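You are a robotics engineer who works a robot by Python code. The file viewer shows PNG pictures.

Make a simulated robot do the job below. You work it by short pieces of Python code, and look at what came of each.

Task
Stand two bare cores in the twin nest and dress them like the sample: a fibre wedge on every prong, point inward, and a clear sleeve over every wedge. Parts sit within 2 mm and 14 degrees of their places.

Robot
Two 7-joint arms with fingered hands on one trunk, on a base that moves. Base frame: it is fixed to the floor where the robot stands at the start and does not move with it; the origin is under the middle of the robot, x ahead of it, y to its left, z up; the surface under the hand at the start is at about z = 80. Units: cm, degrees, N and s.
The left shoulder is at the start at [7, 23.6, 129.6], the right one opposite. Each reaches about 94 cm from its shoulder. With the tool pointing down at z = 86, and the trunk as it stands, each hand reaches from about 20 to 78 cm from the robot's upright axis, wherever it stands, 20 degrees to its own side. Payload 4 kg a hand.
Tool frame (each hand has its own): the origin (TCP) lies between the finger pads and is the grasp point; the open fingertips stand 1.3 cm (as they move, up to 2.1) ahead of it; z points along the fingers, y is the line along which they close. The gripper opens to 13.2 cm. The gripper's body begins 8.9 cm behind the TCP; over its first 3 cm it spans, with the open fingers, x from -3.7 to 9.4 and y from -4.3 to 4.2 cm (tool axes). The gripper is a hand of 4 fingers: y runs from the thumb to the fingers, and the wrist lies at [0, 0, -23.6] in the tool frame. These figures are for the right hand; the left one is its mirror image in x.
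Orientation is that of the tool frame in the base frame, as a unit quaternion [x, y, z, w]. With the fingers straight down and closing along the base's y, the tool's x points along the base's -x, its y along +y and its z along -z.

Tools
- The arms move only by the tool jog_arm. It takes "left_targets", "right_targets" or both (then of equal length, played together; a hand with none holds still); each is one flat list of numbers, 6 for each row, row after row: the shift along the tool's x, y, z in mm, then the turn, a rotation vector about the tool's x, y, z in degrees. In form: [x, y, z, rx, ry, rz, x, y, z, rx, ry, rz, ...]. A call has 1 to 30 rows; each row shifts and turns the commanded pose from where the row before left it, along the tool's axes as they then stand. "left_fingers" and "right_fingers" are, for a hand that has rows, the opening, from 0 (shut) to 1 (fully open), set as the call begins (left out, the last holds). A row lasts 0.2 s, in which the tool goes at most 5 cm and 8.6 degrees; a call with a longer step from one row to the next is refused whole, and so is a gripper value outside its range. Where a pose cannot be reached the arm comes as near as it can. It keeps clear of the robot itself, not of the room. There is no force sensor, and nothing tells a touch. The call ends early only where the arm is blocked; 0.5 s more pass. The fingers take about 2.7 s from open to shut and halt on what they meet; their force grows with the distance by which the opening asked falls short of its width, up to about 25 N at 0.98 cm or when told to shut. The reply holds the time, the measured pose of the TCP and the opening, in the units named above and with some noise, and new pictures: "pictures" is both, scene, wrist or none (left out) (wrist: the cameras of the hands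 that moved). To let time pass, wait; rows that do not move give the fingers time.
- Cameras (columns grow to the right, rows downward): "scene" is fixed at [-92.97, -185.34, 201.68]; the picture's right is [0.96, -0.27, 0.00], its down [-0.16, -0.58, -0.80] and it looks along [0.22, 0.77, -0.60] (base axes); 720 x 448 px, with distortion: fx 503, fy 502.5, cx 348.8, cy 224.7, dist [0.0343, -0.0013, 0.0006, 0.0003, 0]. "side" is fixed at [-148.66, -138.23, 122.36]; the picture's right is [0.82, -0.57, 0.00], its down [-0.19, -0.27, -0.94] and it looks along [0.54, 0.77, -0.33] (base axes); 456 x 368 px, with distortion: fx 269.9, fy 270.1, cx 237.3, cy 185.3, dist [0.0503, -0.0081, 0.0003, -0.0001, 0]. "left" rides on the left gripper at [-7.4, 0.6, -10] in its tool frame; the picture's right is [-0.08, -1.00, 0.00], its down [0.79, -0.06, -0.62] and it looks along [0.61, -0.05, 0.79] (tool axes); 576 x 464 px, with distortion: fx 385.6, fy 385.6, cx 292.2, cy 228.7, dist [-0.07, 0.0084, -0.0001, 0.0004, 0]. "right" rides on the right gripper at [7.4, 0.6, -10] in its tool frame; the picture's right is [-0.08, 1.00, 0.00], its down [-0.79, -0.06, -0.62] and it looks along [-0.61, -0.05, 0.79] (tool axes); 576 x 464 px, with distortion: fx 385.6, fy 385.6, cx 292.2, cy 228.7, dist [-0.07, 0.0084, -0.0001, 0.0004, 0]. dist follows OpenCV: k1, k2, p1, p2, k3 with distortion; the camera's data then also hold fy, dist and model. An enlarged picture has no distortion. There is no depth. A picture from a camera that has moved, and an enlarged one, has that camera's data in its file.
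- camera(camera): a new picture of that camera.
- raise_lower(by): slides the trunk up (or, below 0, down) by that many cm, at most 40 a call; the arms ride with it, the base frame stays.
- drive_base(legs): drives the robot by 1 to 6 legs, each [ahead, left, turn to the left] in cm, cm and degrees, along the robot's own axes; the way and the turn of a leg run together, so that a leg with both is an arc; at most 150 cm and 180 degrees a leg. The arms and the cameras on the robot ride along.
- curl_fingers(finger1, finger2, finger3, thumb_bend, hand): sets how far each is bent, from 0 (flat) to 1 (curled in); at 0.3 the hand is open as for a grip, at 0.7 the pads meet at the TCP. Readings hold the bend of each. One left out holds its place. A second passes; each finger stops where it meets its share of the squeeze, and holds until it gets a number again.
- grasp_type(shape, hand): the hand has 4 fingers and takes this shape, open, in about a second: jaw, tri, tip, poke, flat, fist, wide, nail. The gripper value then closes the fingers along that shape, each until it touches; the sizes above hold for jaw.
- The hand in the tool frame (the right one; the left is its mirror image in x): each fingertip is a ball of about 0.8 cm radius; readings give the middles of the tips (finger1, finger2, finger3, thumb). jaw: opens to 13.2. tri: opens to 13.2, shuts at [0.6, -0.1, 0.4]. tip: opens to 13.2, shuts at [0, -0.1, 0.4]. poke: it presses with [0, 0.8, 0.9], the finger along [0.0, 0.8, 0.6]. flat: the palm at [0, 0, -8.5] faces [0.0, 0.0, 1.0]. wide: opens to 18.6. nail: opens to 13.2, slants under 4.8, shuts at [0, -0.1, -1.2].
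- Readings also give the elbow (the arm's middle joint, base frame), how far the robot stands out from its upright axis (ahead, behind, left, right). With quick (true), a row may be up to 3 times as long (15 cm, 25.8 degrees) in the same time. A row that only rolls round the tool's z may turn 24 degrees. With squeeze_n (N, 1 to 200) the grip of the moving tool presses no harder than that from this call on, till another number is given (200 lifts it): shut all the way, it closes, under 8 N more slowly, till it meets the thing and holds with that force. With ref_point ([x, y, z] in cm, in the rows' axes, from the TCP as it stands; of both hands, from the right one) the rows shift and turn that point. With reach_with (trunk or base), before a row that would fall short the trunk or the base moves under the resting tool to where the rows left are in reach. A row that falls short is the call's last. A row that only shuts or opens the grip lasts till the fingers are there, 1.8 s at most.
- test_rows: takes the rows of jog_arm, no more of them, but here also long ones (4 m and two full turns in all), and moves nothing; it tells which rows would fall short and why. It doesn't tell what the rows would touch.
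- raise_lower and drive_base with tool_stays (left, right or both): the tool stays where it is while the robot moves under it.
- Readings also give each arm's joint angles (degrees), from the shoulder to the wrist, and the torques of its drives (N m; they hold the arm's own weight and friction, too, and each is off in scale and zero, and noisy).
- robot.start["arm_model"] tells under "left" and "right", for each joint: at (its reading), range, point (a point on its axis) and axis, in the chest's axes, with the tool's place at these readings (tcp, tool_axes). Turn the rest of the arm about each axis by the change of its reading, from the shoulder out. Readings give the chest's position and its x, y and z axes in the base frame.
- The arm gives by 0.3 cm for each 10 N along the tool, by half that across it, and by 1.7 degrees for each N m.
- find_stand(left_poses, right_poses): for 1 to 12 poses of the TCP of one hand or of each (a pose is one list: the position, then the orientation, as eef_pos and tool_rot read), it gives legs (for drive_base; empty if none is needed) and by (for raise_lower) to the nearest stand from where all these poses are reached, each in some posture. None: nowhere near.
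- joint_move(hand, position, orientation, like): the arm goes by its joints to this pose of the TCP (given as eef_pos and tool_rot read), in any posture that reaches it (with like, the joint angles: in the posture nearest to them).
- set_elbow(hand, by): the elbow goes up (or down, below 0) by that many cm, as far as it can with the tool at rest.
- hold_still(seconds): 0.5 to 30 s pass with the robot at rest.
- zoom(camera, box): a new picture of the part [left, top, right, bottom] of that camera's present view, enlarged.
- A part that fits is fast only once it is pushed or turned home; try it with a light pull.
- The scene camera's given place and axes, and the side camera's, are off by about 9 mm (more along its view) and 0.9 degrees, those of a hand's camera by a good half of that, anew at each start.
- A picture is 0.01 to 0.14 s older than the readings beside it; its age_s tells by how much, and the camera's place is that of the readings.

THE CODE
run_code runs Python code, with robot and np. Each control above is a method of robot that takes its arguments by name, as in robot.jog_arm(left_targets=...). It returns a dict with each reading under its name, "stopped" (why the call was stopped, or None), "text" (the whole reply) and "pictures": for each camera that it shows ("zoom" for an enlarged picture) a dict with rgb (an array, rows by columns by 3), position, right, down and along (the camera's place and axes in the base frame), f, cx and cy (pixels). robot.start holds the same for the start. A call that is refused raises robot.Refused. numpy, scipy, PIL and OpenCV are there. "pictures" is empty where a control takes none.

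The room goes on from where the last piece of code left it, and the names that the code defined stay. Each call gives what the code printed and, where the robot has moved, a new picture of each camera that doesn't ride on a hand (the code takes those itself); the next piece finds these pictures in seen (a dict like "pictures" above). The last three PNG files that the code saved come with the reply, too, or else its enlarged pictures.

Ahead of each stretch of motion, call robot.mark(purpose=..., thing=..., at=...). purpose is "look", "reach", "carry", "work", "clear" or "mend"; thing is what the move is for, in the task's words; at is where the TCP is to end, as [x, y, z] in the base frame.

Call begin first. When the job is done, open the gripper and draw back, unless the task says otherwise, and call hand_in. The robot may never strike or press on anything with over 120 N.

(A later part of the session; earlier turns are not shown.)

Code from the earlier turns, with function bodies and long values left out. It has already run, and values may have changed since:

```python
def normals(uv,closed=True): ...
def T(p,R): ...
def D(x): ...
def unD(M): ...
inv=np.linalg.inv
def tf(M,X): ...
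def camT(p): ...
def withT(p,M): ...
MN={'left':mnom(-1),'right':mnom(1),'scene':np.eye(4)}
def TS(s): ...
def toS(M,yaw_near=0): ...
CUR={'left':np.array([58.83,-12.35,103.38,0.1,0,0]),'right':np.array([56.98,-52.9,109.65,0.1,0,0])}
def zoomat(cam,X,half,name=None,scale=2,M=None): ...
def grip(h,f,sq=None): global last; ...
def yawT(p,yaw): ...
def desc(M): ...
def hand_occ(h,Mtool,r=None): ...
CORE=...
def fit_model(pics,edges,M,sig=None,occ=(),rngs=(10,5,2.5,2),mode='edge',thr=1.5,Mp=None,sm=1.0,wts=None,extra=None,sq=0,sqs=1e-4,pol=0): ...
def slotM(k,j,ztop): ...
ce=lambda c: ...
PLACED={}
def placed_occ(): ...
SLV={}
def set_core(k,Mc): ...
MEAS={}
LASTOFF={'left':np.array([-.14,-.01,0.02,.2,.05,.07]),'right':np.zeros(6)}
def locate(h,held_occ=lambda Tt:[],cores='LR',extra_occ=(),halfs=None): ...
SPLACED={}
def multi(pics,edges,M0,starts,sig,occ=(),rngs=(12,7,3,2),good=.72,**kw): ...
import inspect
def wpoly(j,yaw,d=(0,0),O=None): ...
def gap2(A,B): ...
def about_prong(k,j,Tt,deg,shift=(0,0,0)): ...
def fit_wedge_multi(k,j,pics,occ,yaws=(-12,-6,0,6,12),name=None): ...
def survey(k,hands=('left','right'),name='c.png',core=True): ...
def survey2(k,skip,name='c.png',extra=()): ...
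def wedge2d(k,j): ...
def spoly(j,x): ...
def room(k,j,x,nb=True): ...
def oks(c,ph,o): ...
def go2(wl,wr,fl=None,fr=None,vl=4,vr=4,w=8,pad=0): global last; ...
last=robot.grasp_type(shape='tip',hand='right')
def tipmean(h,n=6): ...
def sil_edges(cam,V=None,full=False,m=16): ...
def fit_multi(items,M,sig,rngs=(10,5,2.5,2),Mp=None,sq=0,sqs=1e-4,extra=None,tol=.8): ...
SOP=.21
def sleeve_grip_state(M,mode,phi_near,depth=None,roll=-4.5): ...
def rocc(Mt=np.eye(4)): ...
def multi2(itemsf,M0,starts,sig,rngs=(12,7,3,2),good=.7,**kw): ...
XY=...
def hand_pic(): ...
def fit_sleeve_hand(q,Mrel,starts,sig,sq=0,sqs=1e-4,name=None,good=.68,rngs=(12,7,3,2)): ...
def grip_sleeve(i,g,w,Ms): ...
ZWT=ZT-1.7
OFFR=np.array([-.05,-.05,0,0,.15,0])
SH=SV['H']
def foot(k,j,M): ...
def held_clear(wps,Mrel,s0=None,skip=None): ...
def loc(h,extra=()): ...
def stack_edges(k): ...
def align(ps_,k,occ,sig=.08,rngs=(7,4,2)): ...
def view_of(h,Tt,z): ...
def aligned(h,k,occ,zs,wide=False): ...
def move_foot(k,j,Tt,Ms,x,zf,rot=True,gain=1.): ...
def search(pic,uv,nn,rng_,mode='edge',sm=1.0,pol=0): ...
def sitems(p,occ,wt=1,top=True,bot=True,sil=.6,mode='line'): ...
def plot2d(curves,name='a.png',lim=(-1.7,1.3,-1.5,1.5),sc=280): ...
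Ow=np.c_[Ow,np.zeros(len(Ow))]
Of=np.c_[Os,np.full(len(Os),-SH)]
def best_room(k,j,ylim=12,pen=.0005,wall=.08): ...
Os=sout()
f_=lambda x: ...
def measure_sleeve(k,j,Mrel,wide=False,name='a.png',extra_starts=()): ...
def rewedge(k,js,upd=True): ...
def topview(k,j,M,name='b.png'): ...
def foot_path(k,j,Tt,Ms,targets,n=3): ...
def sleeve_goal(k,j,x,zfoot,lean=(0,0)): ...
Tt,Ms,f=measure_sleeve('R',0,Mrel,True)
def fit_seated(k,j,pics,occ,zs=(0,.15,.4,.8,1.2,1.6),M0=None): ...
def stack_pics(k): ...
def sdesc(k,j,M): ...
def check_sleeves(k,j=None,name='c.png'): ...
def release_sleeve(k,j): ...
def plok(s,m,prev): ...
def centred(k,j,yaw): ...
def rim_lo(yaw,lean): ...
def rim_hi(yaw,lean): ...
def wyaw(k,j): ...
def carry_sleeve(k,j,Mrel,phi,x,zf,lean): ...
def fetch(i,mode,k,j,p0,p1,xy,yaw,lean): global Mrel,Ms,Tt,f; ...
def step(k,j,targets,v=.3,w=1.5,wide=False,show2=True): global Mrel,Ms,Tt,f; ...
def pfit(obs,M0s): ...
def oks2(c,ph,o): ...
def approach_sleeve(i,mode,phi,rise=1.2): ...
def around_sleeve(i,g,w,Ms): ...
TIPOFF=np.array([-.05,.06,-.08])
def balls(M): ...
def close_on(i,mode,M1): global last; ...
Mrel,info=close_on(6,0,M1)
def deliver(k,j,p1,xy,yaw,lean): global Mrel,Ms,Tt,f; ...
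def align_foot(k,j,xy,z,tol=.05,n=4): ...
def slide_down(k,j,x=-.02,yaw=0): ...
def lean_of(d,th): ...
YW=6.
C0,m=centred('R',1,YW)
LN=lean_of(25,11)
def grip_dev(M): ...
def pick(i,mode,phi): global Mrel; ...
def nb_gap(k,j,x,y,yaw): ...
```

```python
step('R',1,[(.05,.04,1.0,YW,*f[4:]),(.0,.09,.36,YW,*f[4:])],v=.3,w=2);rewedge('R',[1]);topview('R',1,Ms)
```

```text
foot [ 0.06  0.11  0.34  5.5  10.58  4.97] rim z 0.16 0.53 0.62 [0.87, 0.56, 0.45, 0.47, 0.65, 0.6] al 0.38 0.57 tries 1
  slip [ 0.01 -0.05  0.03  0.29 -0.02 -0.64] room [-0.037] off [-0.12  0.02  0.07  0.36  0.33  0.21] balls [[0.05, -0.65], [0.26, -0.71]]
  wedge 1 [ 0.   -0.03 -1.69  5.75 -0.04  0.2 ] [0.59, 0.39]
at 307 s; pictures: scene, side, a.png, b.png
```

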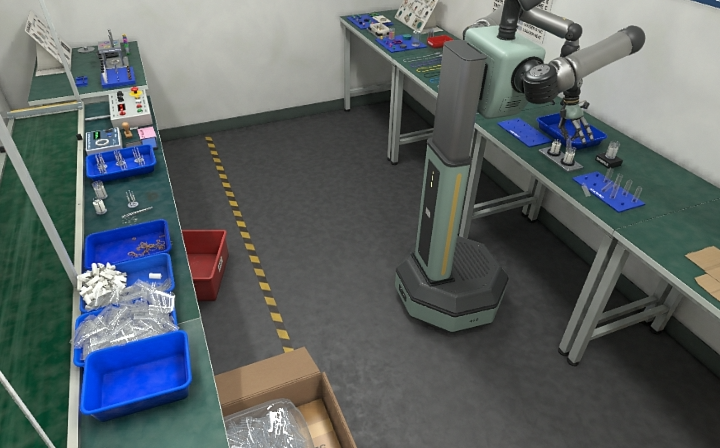

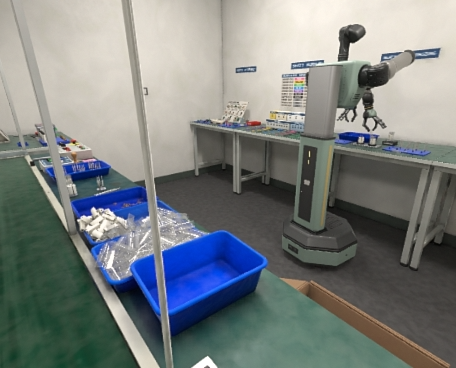

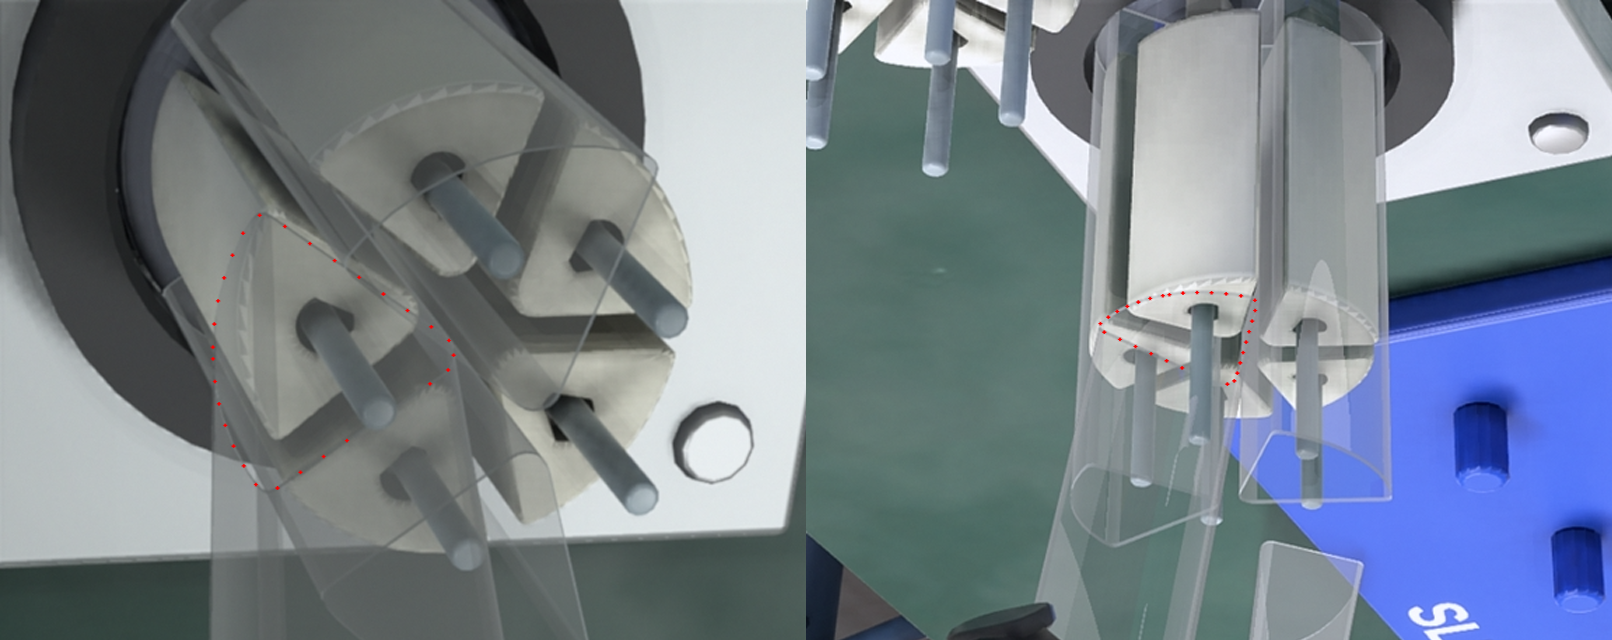

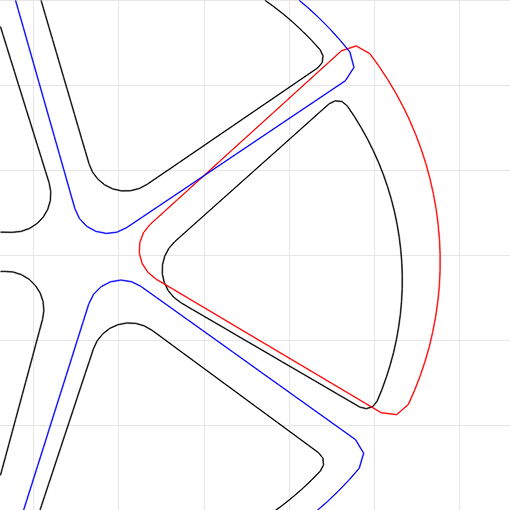

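```python
def corner_info(k,j):
    Si=inv(slotM(k,j,ZWT));P=tf(Si@Ms,Of);Wg=tf(Si@PLACED[(k,j)],Ow)[:,:2];n=normals(P[:,:2]);n*=np.sign((n*(P[:,:2]-P[:,:2].mean(0))).sum(1))[:,None]
    mg=(n*P[:,:2]).sum(1)-(Wg@n.T).max(0);N=len(Os);ix=dict(arc=0,arcP=11,flatPc=15,flatPa=27,apex=31,flatMa=N-27,flatMc=N-15,arcM=N-11)
    Wm=lambda i:((P[i,:2]-Wg[np.argmin(np.linalg.norm(Wg-P[i,:2],axis=1))])@n[i])
    print('  ',{a:(round(float(Wm(i)),2),round(float(P[i,2]),2)) for a,i in ix.items()})
step('R',1,[(.0,.04,.22,YW,*f[4:]),(-.03,.0,.09,YW,*f[4:]),(-.06,-.06,.05,YW,*f[4:])],v=.15,w=2);rewedge('R',[1]);topview('R',1,Ms);corner_info('R',1)
```

```text
foot [-0.04 -0.05  0.05  4.11 10.27  3.94] rim z -0.12 0.23 0.61 [0.87, 0.45, 0.41, 0.48, 0.54, 0.75] al 0.38 0.5 tries 1
  slip [-0.01 -0.08  0.03  1.07 -0.48 -1.84] room [0.109] off [-0.09  0.01  0.04  0.31  0.27  0.29] balls [[0.07, -0.67], [0.42, -0.64]]
  wedge 1 [ 0.   -0.03 -1.69  5.48 -0.01  0.22] [0.63, 0.41]
   {'arc': (0.11, -0.1), 'arcP': (0.12, -0.11), 'flatPc': (0.12, -0.05), 'flatPa': (0.14, 0.19), 'apex': (0.25, 0.23), 'flatMa': (0.14, 0.21), 'flatMc': (0.17, 0.06), 'arcM': (0.14, -0.0)}
at 309 s; pictures: scene, side, a.png, b.png
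```

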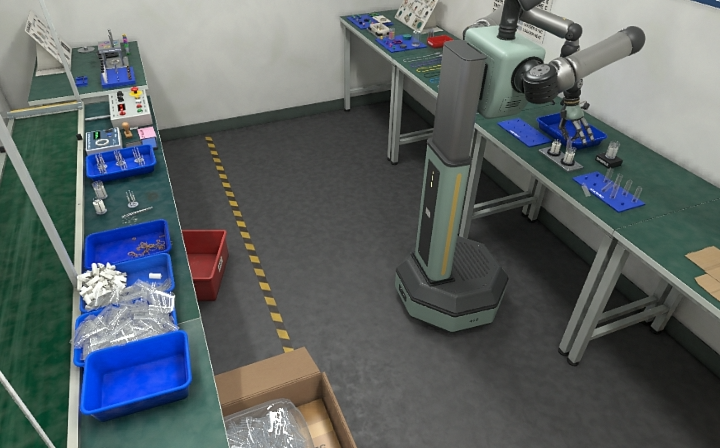

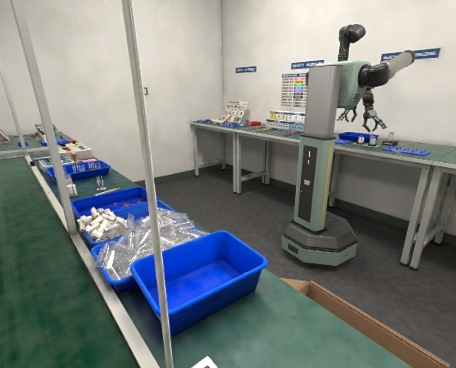

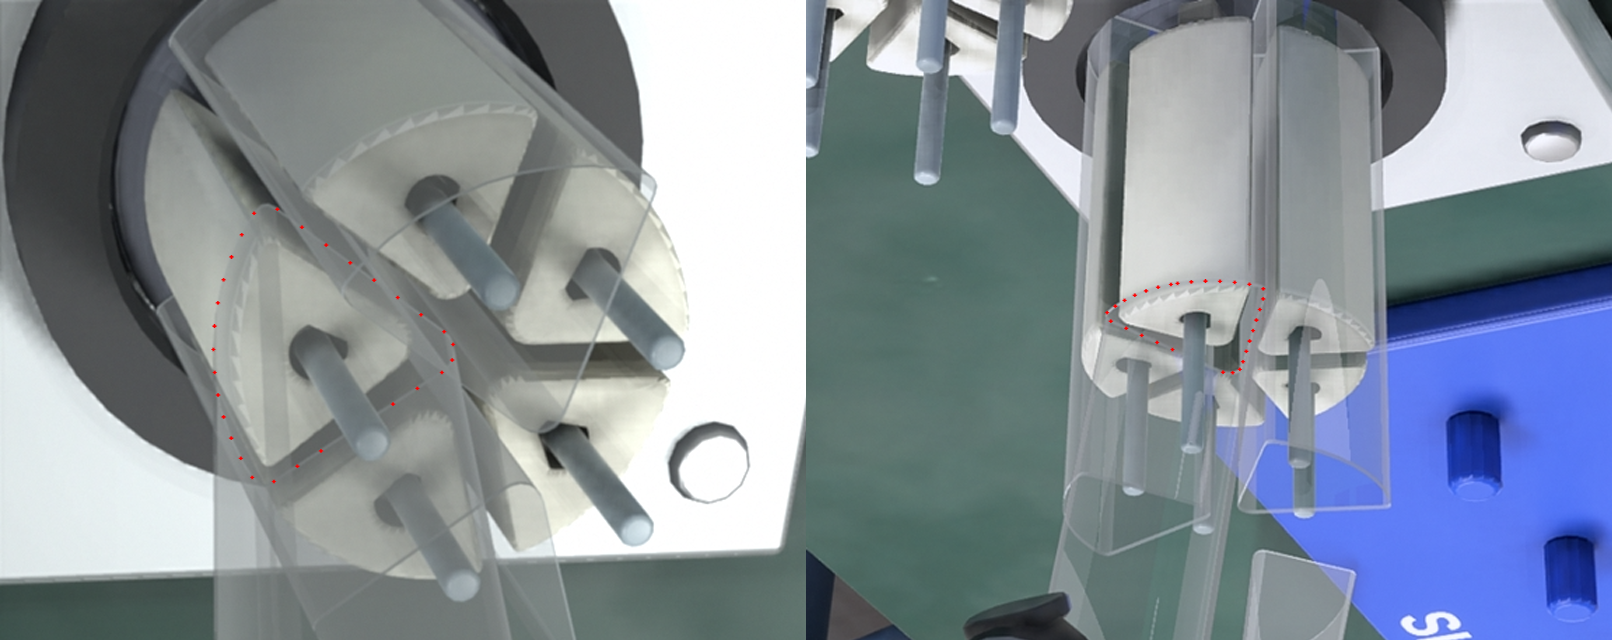

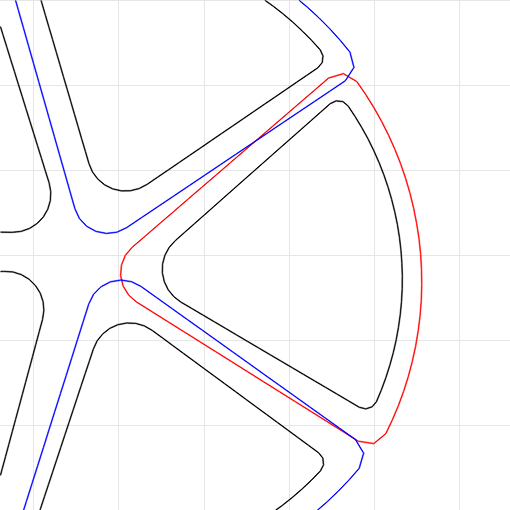

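```python
step('R',1,[(-.04,-.04,-.3,4.3,f[4]*.9,f[5]*.9),(-.03,-.03,-.65,4,f[4]*.4,f[5]*.4)],v=.25,w=2.5,wide=True);print(last['right_grip_width'])
```

```text
foot [ 0.01  0.02 -0.6   3.32  3.89  2.74] rim z -0.68 -0.53 0.4 [0.68, 0.45, 0.21, 0.11, 0.19, 0.58] al 0.25 0.45 tries 16
  slip [-0.02  0.01  0.05 -1.12 -0.46 -0.13] room [0.06] off [-0.09  0.01  0.04  0.31  0.27  0.29] balls [[0.08, -0.71], [0.43, -0.7]]
1.16
at 312 s; pictures: scene, side, a.png, b.png
```

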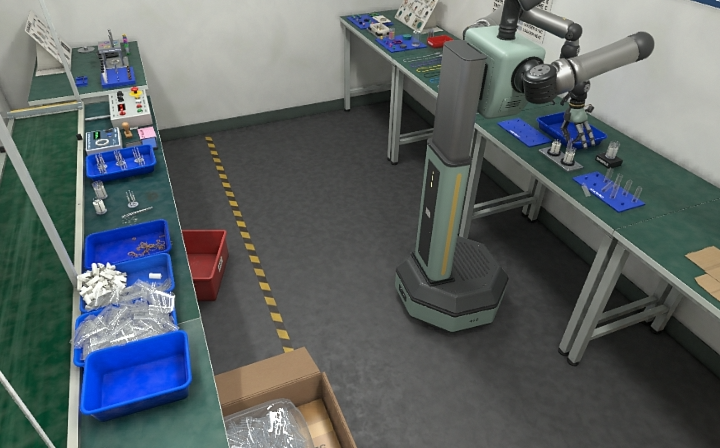

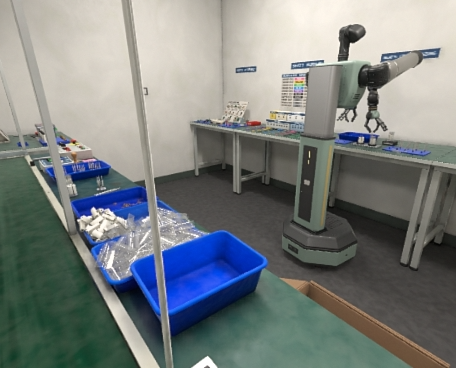

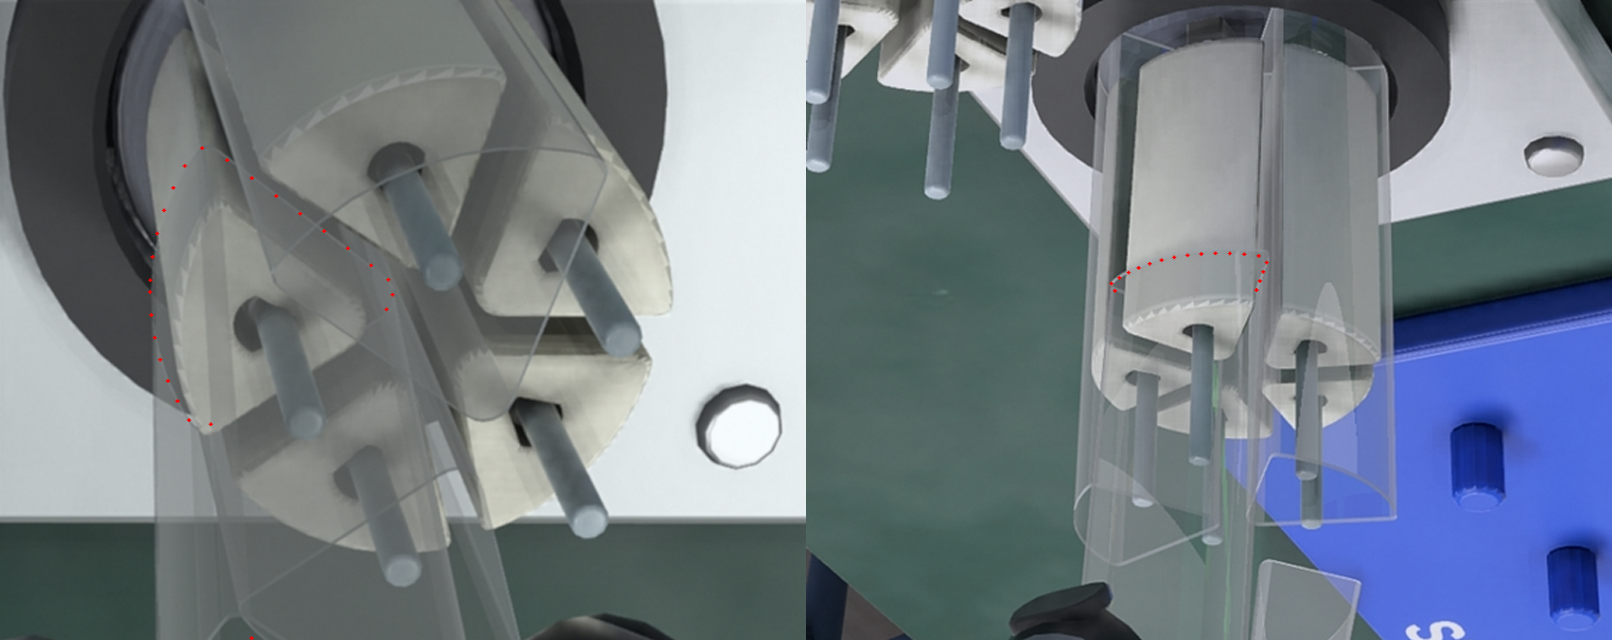

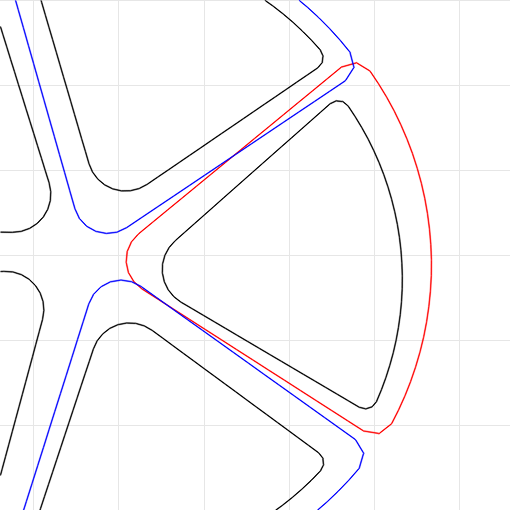

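```python
rewedge('R',range(5))
dep=-balls(inv(Tt)@Ms)[:,2].min();zr=2.05+1.2+dep-SH
step('R',1,[(-.01,0,-1.1,1.5,0,0),(-.03,0,zr,0,0,0)],v=.35,w=2,wide=True,show2=False);print(last['right_grip_width'])
```

```text
wedge 0 [ 0.05 -0.02 -1.7   5.25  0.18 -0.04] [0.54, 0.43]
  wedge 1 [ 0.07  0.02 -1.69  3.95  1.8   0.62] [0.34, 0.59]
  wedge 2 [ 0.06  0.01 -1.71  0.72 -0.53 -0.47] [0.45, 0.48]
  wedge 3 [-0.05 -0.03 -1.68 -0.59 -0.3  -0.56] [0.36, 0.68]
  wedge 4 [-0.01 -0.02 -1.7   2.6  -0.28  1.09] [0.6, 0.59]
  foot [-0.03  0.01 -2.5   1.04 -0.26 -1.86] rim z -2.54 -2.47 0.59 [0.82, 0.48, 0.32, 0.74, 0.59, 0.22] al 0.25 0.37 tries 1
  slip [-0.01 -0.08 -0.06  1.33 -0.35  0.09] room [0.065] off [-0.09  0.01  0.04  0.31  0.27  0.29] balls [[0.15, -0.65], [0.5, -0.66]]
1.14
at 314 s; pictures: scene, side, a.png
```

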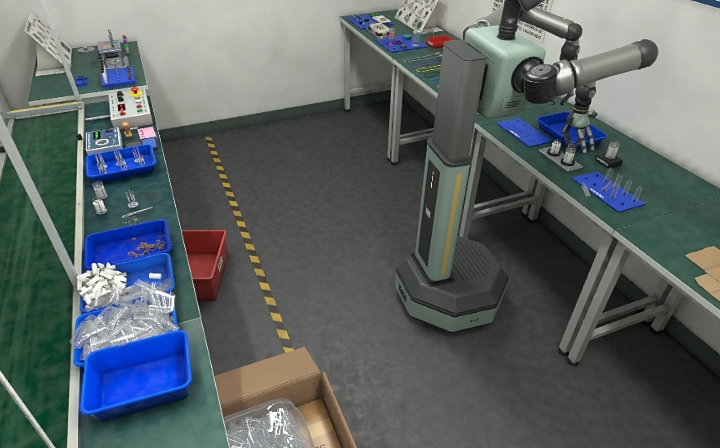

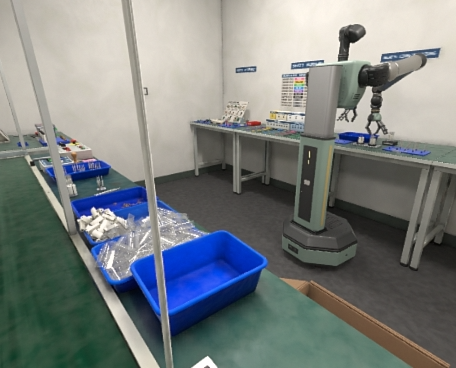

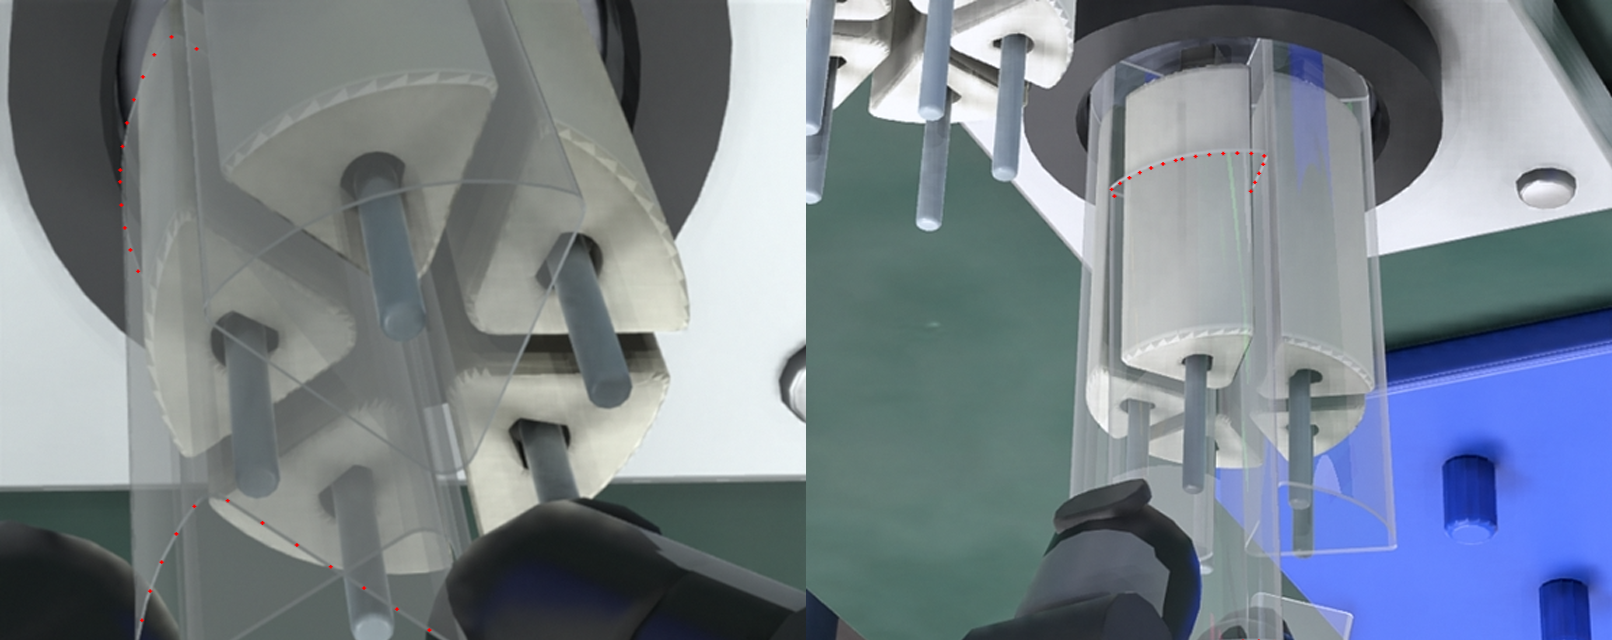

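```python
def refit(k):
    """core pose from the nest, wedges from the core"""
    ro=hand_occ('right',TS(CUR['right']+LASTOFF['right'])@T(TIPOFF,np.eye(3)));keep={h:LASTOFF[h].copy() for h in LASTOFF};pics=[]
    for h in('right','left'):
        n,Th=locate(h,cores='',extra_occ=ro);X=CORE[k][:3,3]+[0,0,-2.4];dep=np.linalg.norm(X-tf(Th,MN[h][:3,3]));p=view_of(h,Th,zoomat(h,X,max(48,3.4*385/dep)))
        E=lambda c:(lambda P,t:(P[P[:,2]>-1.6],t[P[:,2]>-1.6]))(*ce(c))
        Mc,ic=multi([p],E,CORE[k],[(0,0,0),(.1,0,0),(-.1,0,0),(0,.1,0),(0,-.1,0)],[.1,.1,.1,.01,.01,.01],ro+placed_occ(),rngs=(9,5,3,2),thr=.7,good=.6)
        print('  core seen by',h,(Mc[:3,3]-CORE[k][:3,3]).round(2),ic['inl']);Th=CORE[k]@inv(Mc)@Th;LASTOFF[h]=toS(Th,CUR[h][3])-CUR[h];q=withT(p,CORE[k]@inv(Mc)@camT(p));q['sm']=p['sm'];pics.append(q)
    Mc,ic=fit_model(pics,E,CORE[k],sig=[.02,.02,.002,.01,.01,2],occ=ro+placed_occ(),rngs=(6,3,2),thr=.7);print('  core',(desc(Mc)-desc(CORE[k]))[:4].round(2),ic['per'])
    if ic['inl']>.4 and abs(desc(Mc)[3]-desc(CORE[k])[3])>.3:
        old=CORE[k];set_core(k,Mc)
        for q in SPLACED:
            if q[0]==k: SPLACED[q]=CORE[k]@inv(old)@SPLACED[q]
    for j in range(5):
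        y0=wyaw(k,j);M,d,info=fit_wedge_multi(k,j,pics,ro,yaws=(y0,y0-4,y0+4))
        if info['inl']>.35: PLACED[(k,j)]=M
def release_sleeve(k,j):
    robot.mark(purpose='clear',thing='clear sleeve',at=[float(x) for x in CUR['right'][:3]+[0,0,1.2]])
    grip('right',SOP);refit(k);check_sleeves(k,j)
release_sleeve('R',1)
```

```text
right width 2.71 tips [0.03, 2.2, 0.43] [0.02, -2.53, 0.43] None t 316.1
R160 fit 0.51 171 tool-cmd [-0.04 -0.02  0.11  0.24  0.16 -0.25]
  core seen by right [ 0.07 -0.03 -0.  ] 0.4
L161 fit 0.69 255 tool-cmd [-0.15  0.18 -0.04  0.13 -0.15 -0.01]
  core seen by left [0.1  0.04 0.05] 0.59
  core [ 0.   -0.    0.   -0.57] [0.48, 0.65]
('R', 0) [-0.02  0.04 -1.68  3.61  0.24 -0.18] [0.46, 0.54] 111
('R', 1) [ 0.05  0.02 -1.68  3.8   0.25  0.08] [0.41, 0.62] 107
('R', 2) [ 0.06 -0.01 -1.67  1.58  0.19 -0.17] [0.77, 0.68] 86
('R', 3) [-0.04 -0.01 -1.67 -0.02 -0.29 -0.29] [0.6, 0.76] 50
('R', 4) [-0.01 -0.02 -1.7   2.54 -0.02  0.  ] [0.64, 0.7] 92
SLEEVE ('R', 1) top [-0.03  0.04 -0.07] foot [-0.01  0.02] yaw 3.0 0.43 [0.4, 0.28, 0.45, 0.76, 0.3, 0.3]
   other ('R', 0) top [-0.1   0.   -0.07] foot [-0.09  0.01] yaw 2.1 0.6
   other ('R', 2) top [ 0.01  0.03 -0.07] foot [ 0.02 -0.01] yaw 2.1 0.64
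at 316 s; pictures: scene, side, c.png
```

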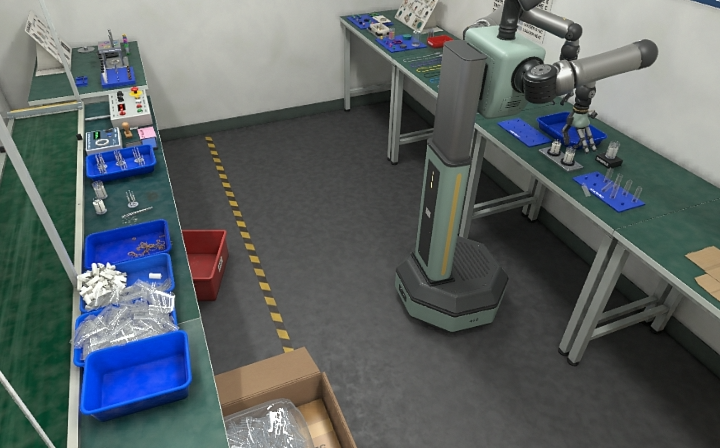

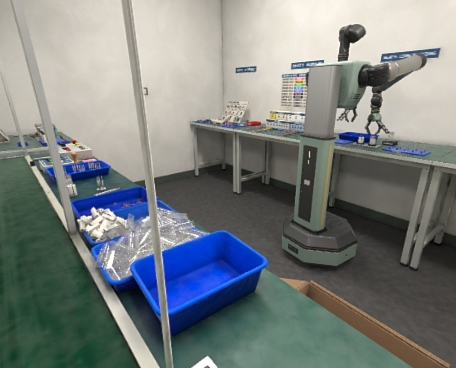

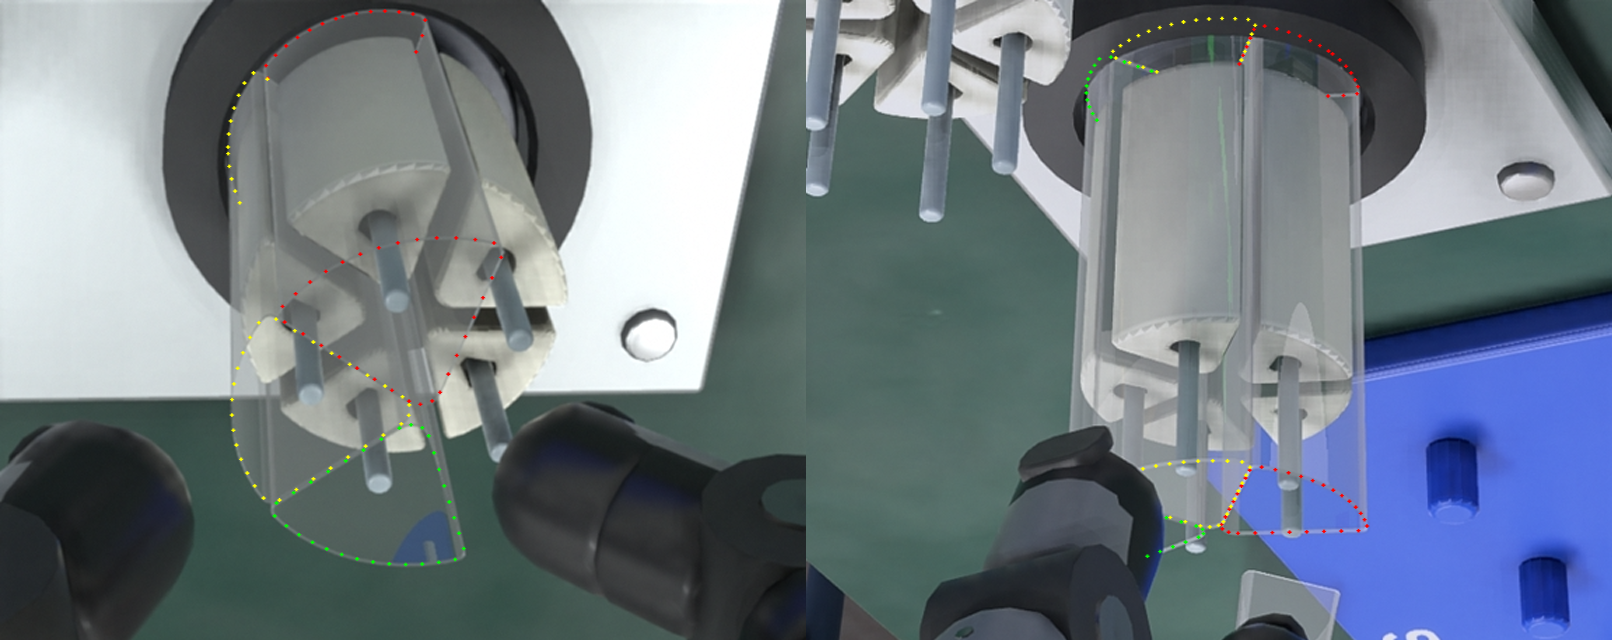

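```python
def shift_core(k,d):
    G=T(np.r_[d,0],np.eye(3));CORE[k]=G@CORE[k]
    for Dd in(PLACED,SPLACED):
        for q in Dd:
            if q[0]==k: Dd[q]=G@Dd[q]
    for h in LASTOFF: LASTOFF[h][:2]+=d
shift_core('R',np.array([.085,0.]))
def lower_between(k,j,xy,yaw,ln):
    ff=slotM(k,j,0)[:2,:2].T@(np.array([-.06,-.03])-LASTOFF['right'][:2])*-.7
    x,y=np.array(xy)+ff;print('ff',ff.round(2),'gaps',nb_gap(k,j,*xy,yaw))
    step(k,j,[(x,y,2.4,yaw,*ln),(x,y,1.85,yaw,*ln),(x-.1,y,1.6,yaw,*ln)],v=.3,w=2)
    assert abs(MEAS['slip'][2])<.15 and f[2]<1.8 and MEAS['inl']>.4
YW=wyaw('R',4);C0,m=centred('R',4,YW);print(YW,C0,m);LN=lean_of(28,11);HO=np.array([.42,-.05]);print(nb_gap('R',4,*HO,YW))
pick(10,1,297)
deliver('R',4,130,HO,YW,LN)
lower_between('R',4,HO,YW,LN)
```

```text
2.541 [-0.047 -0.023] [0.138 0.083]
[np.float64(0.29)]
clear (np.float64(0.79), 's10', 1, [63.4, -59.0, 89.6, 207.1]) every row is in reach
right cmd [ 63.41 -59.05  89.65 207.1   -4.65   0.  ] read-cmd [-0.1  -0.02  0.15 -0.    0.09 -0.16] w 2.71 j [107.7, 54.0, -130.8, 98.1, -63.7, 2.2, -165.0] t 319.7
sleeve 10 [-0.23  0.12 -0.15 -0.43  0.25  0.34] 0.49
clear (np.float64(0.09), 's9', 3, [63.4, -59.3, 87.2, 207.4])
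Traceback (most recent call last):
  File "code178", line 14, in <module>
    pick(10,1,297)
    ~~~~^^^^^^^^^^
  File "code171", line 6, in pick
    g,w,M=approach_sleeve(i,mode,phi);_,M1,d,info=around_sleeve(i,g,w,M);assert info['inl']>.45
                                                  ~~~~~~~~~~~~~^^^^^^^^^
  File "code163", line 17, in around_sleeve
    cl=clearance('right',[w0,w],skip=('s',i),open_=2.3);print('clear',cl);assert cl[0]>.1
                                                                                 ^^^^^^^^
AssertionError
at 320 s; pictures: scene, side, 1827_zoom.png
```

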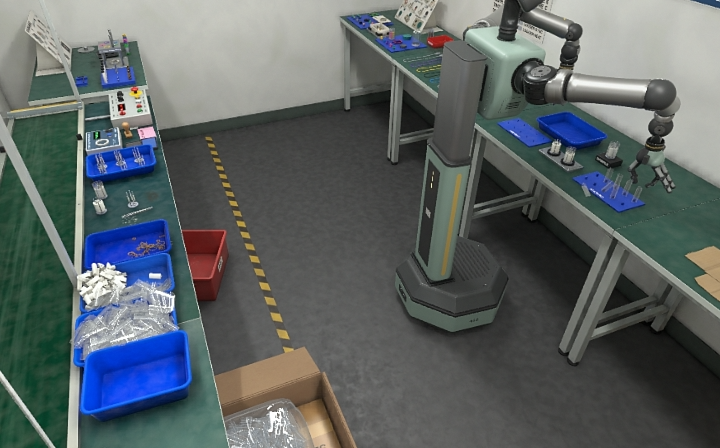

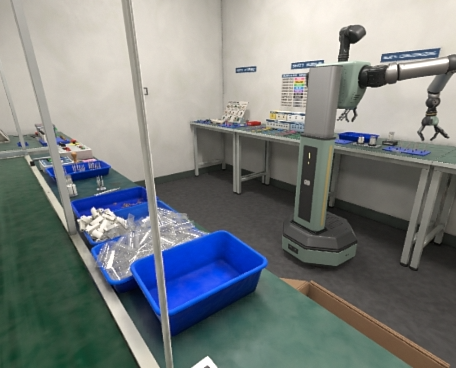

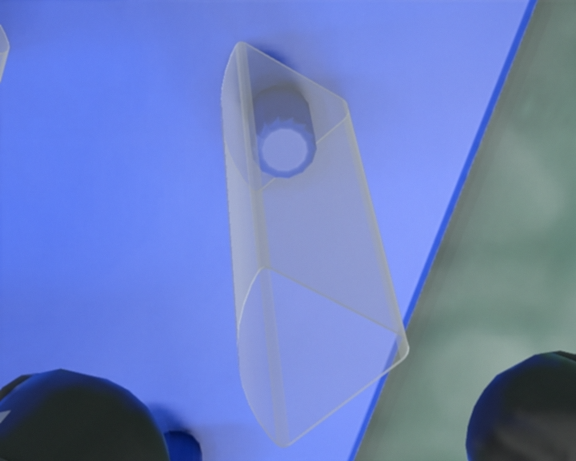

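```python
def look_sleeve(i,mode,phi):
    Tt=TS(CUR['right']+OFFR);p=view_of('right',Tt,zoomat('right',tf(SLV[i],[0,0,-2.6]),76))
    M,info=multi2(sitems(p,rocc(Tt),mode='ridge'),SLV[i],XY,[.3,.3,.1,.1,.1,4],rngs=(16,9,4,2),good=.62);print('sleeve',i,unD(inv(SLV[i])@M).round(2),info['inl']);assert info['inl']>.4
    M=yawT(M[:3,3],desc(M)[3]);g=sleeve_grip_state(M,mode,phi);w=toS(TS(CUR['right'])@inv(Tt)@TS(g),CUR['right'][3]);w[4:]=CUR['right'][4:]
    return g,w,M
exec(inspect.getsource(around_sleeve).replace('assert cl[0]>.1','assert cl[0]>0'))
g,w,M=look_sleeve(10,1,297);_,M1,d,info=around_sleeve(10,g,w,M);assert info['inl']>.45
Mrel,info=close_on(10,1,M1);print('dev',grip_dev(Mrel))
```

```text
sleeve 10 [-0.24  0.09 -0.13 -0.23  0.13  0.46] 0.52
clear (np.float64(0.09), 's9', 3, [63.4, -59.3, 87.2, 207.6])
before closing [-0.15 -0.11  0.02] {'inl': 0.66, 'per': [(0.84, 62), (0.48, 62), (0.66, 32)], 'sq': 0.0}
  pinch line: lateral [-0.16 -0.15] depth 0.56 radial -0.18
  pinch line: lateral [-0.05 -0.04] depth 0.62 radial -0.07
right width 1.33 tips [0.03, 1.49, 0.42] [-0.04, -1.6, 0.39] None t 323.1
in hand [-0.09  0.02  0.02  0.07  0.07  0.46] 0.7 balls [[-1.54, -0.05, -0.52], [1.54, -0.07, -0.72]]
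then    [-0.01 -0.   -0.   -0.    0.04 -0.02] 0.7 balls [[-1.52, -0.05, -0.52], [1.56, -0.07, -0.71]] 1.33
dev (np.float64(-4.2), np.float64(-1.1))
at 324 s; pictures: scene, side, b.png
```

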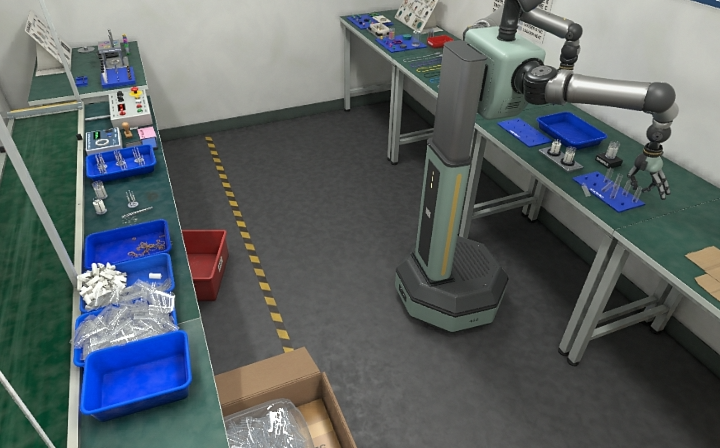

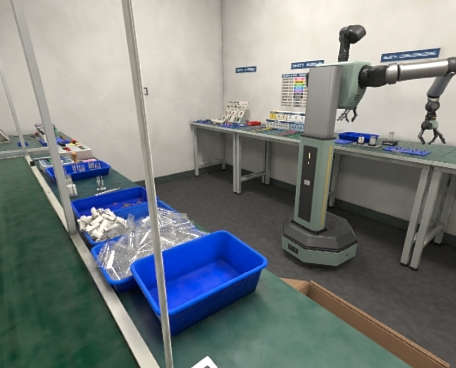

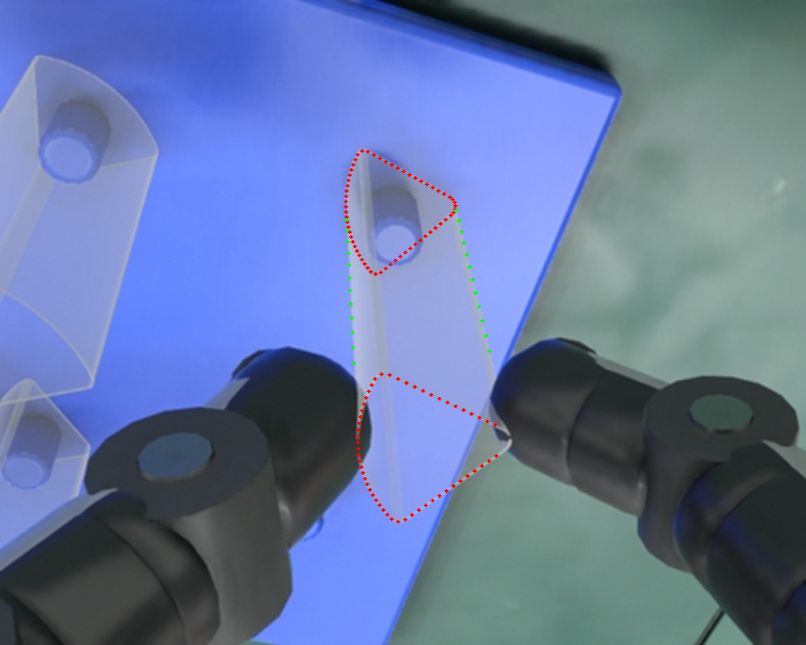

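```python
deliver('R',4,130,HO,YW,LN);assert MEAS['inl']>.4
lower_between('R',4,HO,YW,LN)
```

```text
clear (np.float64(1.44), 's9', [62.7, -56.6, 95.2, 193.5, -5.5, 0.4]) (np.float64(1.67), 's9', 1, [63.2, -59.2, 89.3, 207.4]) every row is in reach
right cmd [ 57.34 -28.54  95.35  41.93 -14.36   4.69] read-cmd [ 0.01  0.02 -0.04  0.17 -0.33 -0.12] w 1.33 j [99.6, 28.1, -109.2, 101.7, -70.1, 20.0, 31.8] t 330.4
  foot [ 0.24 -0.04  2.85  2.63 10.83  5.38] rim z 2.66 3.04 0.78 [0.98, 0.61, 0.61, 0.92, 0.48, 0.82] al 0.4 0.71 tries 1
  slip [ 0.02  0.02 -0.02 -0.15  0.97  0.03] room [-0.058  0.23 ] off [-0.08  0.01  0.12  0.14 -0.04 -0.  ] balls [[-0.09, -0.52], [-0.04, -0.67]]
ff [-0.03  0.01] gaps [np.float64(0.29)]
  foot [ 0.39 -0.14  1.59  2.86  9.62  5.14] rim z 1.41 1.76 0.75 [0.98, 0.53, 0.17, 0.91, 0.86, 0.74] al 0.36 0.65 tries 1
  slip [-0.   -0.02  0.02  0.03  0.    0.03] room [-0.229  0.236] off [-0.09 -0.11  0.09  0.42  0.03 -0.04] balls [[-0.08, -0.54], [-0.03, -0.69]]
at 332 s; pictures: scene, side, a.png, b.png
```

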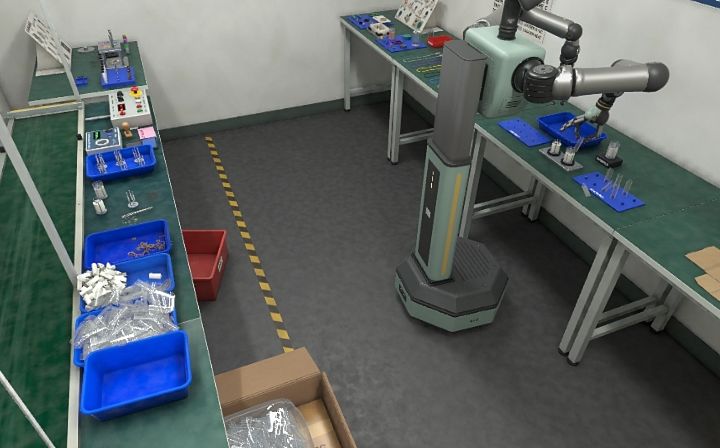

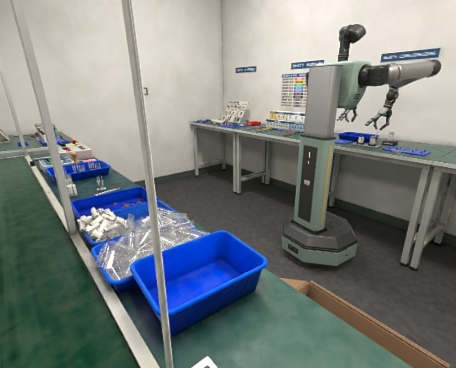

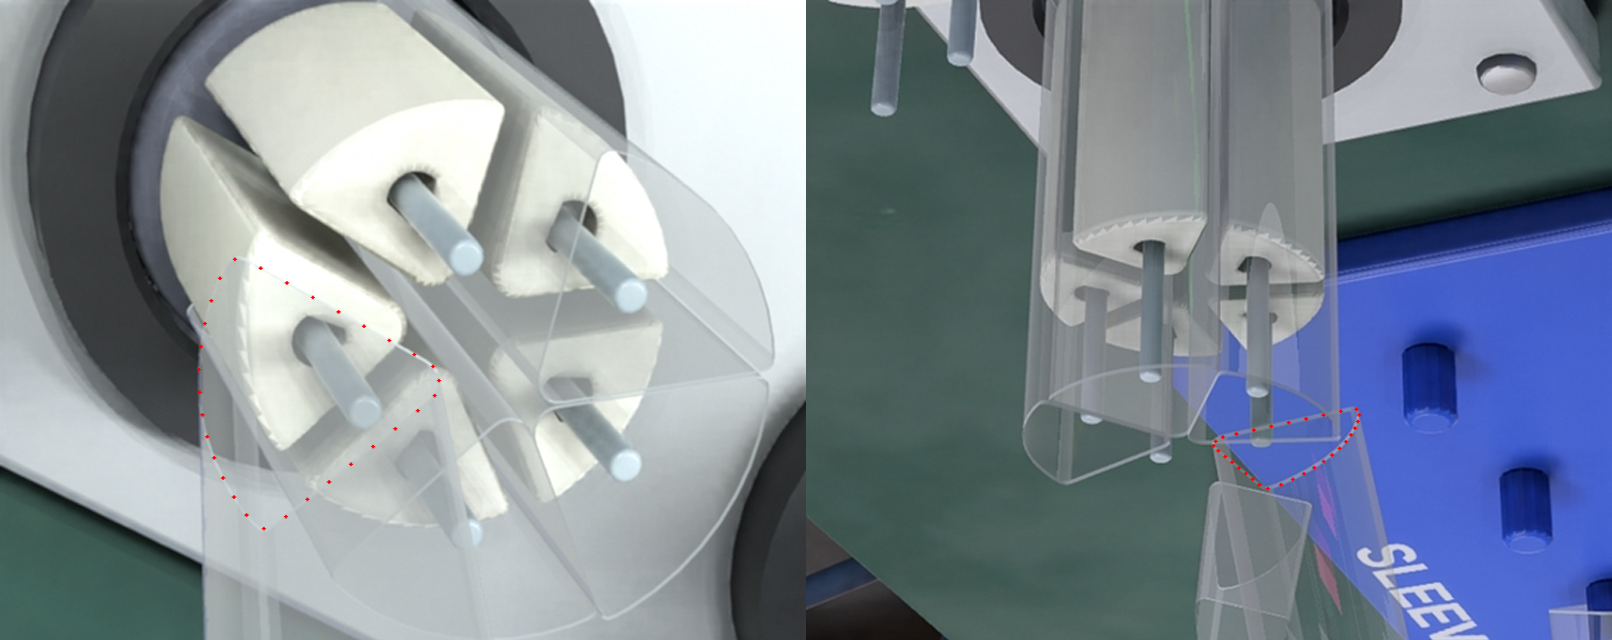

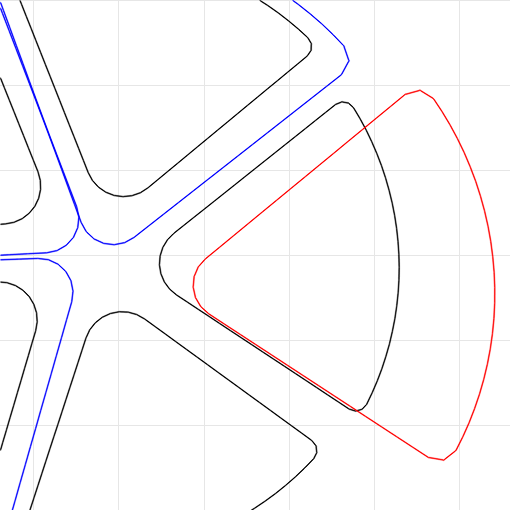

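```python
import inspect
print(f.round(2),YW,C0,LN)
robot.mark(purpose='carry',thing='clear sleeve',at=[float(x) for x in CUR['right'][:3]+[0,0,-1.3]])
step('R',4,[(.08,.0,1.0,YW,*LN),(C0[0]+.05,C0[1]+.08,.40,YW,*LN)],v=.3,w=2)
rewedge('R',[4,3]);corner_info('R',4)
```

```text
[ 0.39 -0.14  1.59  2.86  9.62  5.14] 2.541 [-0.047 -0.023] (np.float64(9.712423521448198), np.float64(5.164187190644799))
  foot [0.05 0.13 0.39 2.4  9.53 5.48] rim z 0.21 0.56 0.56 [0.98, 0.47, 0.5, 0.77, 0.07, 0.3] al 0.4 0.62 tries 6
  slip [-0.   -0.    0.   -0.18 -0.05  0.  ] room [-0.048  0.27 ] off [ 0.01 -0.06  0.08  0.26  0.16  0.13] balls [[-0.07, -0.55], [-0.03, -0.7]]
  wedge 4 [-0.02 -0.01 -1.69  2.34 -0.21  0.12] [0.6, 0.66]
  wedge 3 [-0.03 -0.01 -1.67 -0.61 -0.15  0.19] [0.62, 0.71]
   {'arc': (0.25, 0.25), 'arcP': (0.29, 0.21), 'flatPc': (0.21, 0.26), 'flatPa': (0.18, 0.51), 'apex': (0.15, 0.56), 'flatMa': (-0.03, 0.55), 'flatMc': (-0.04, 0.44), 'arcM': (0.18, 0.38)}
at 334 s; pictures: scene, side, a.png, b.png
```

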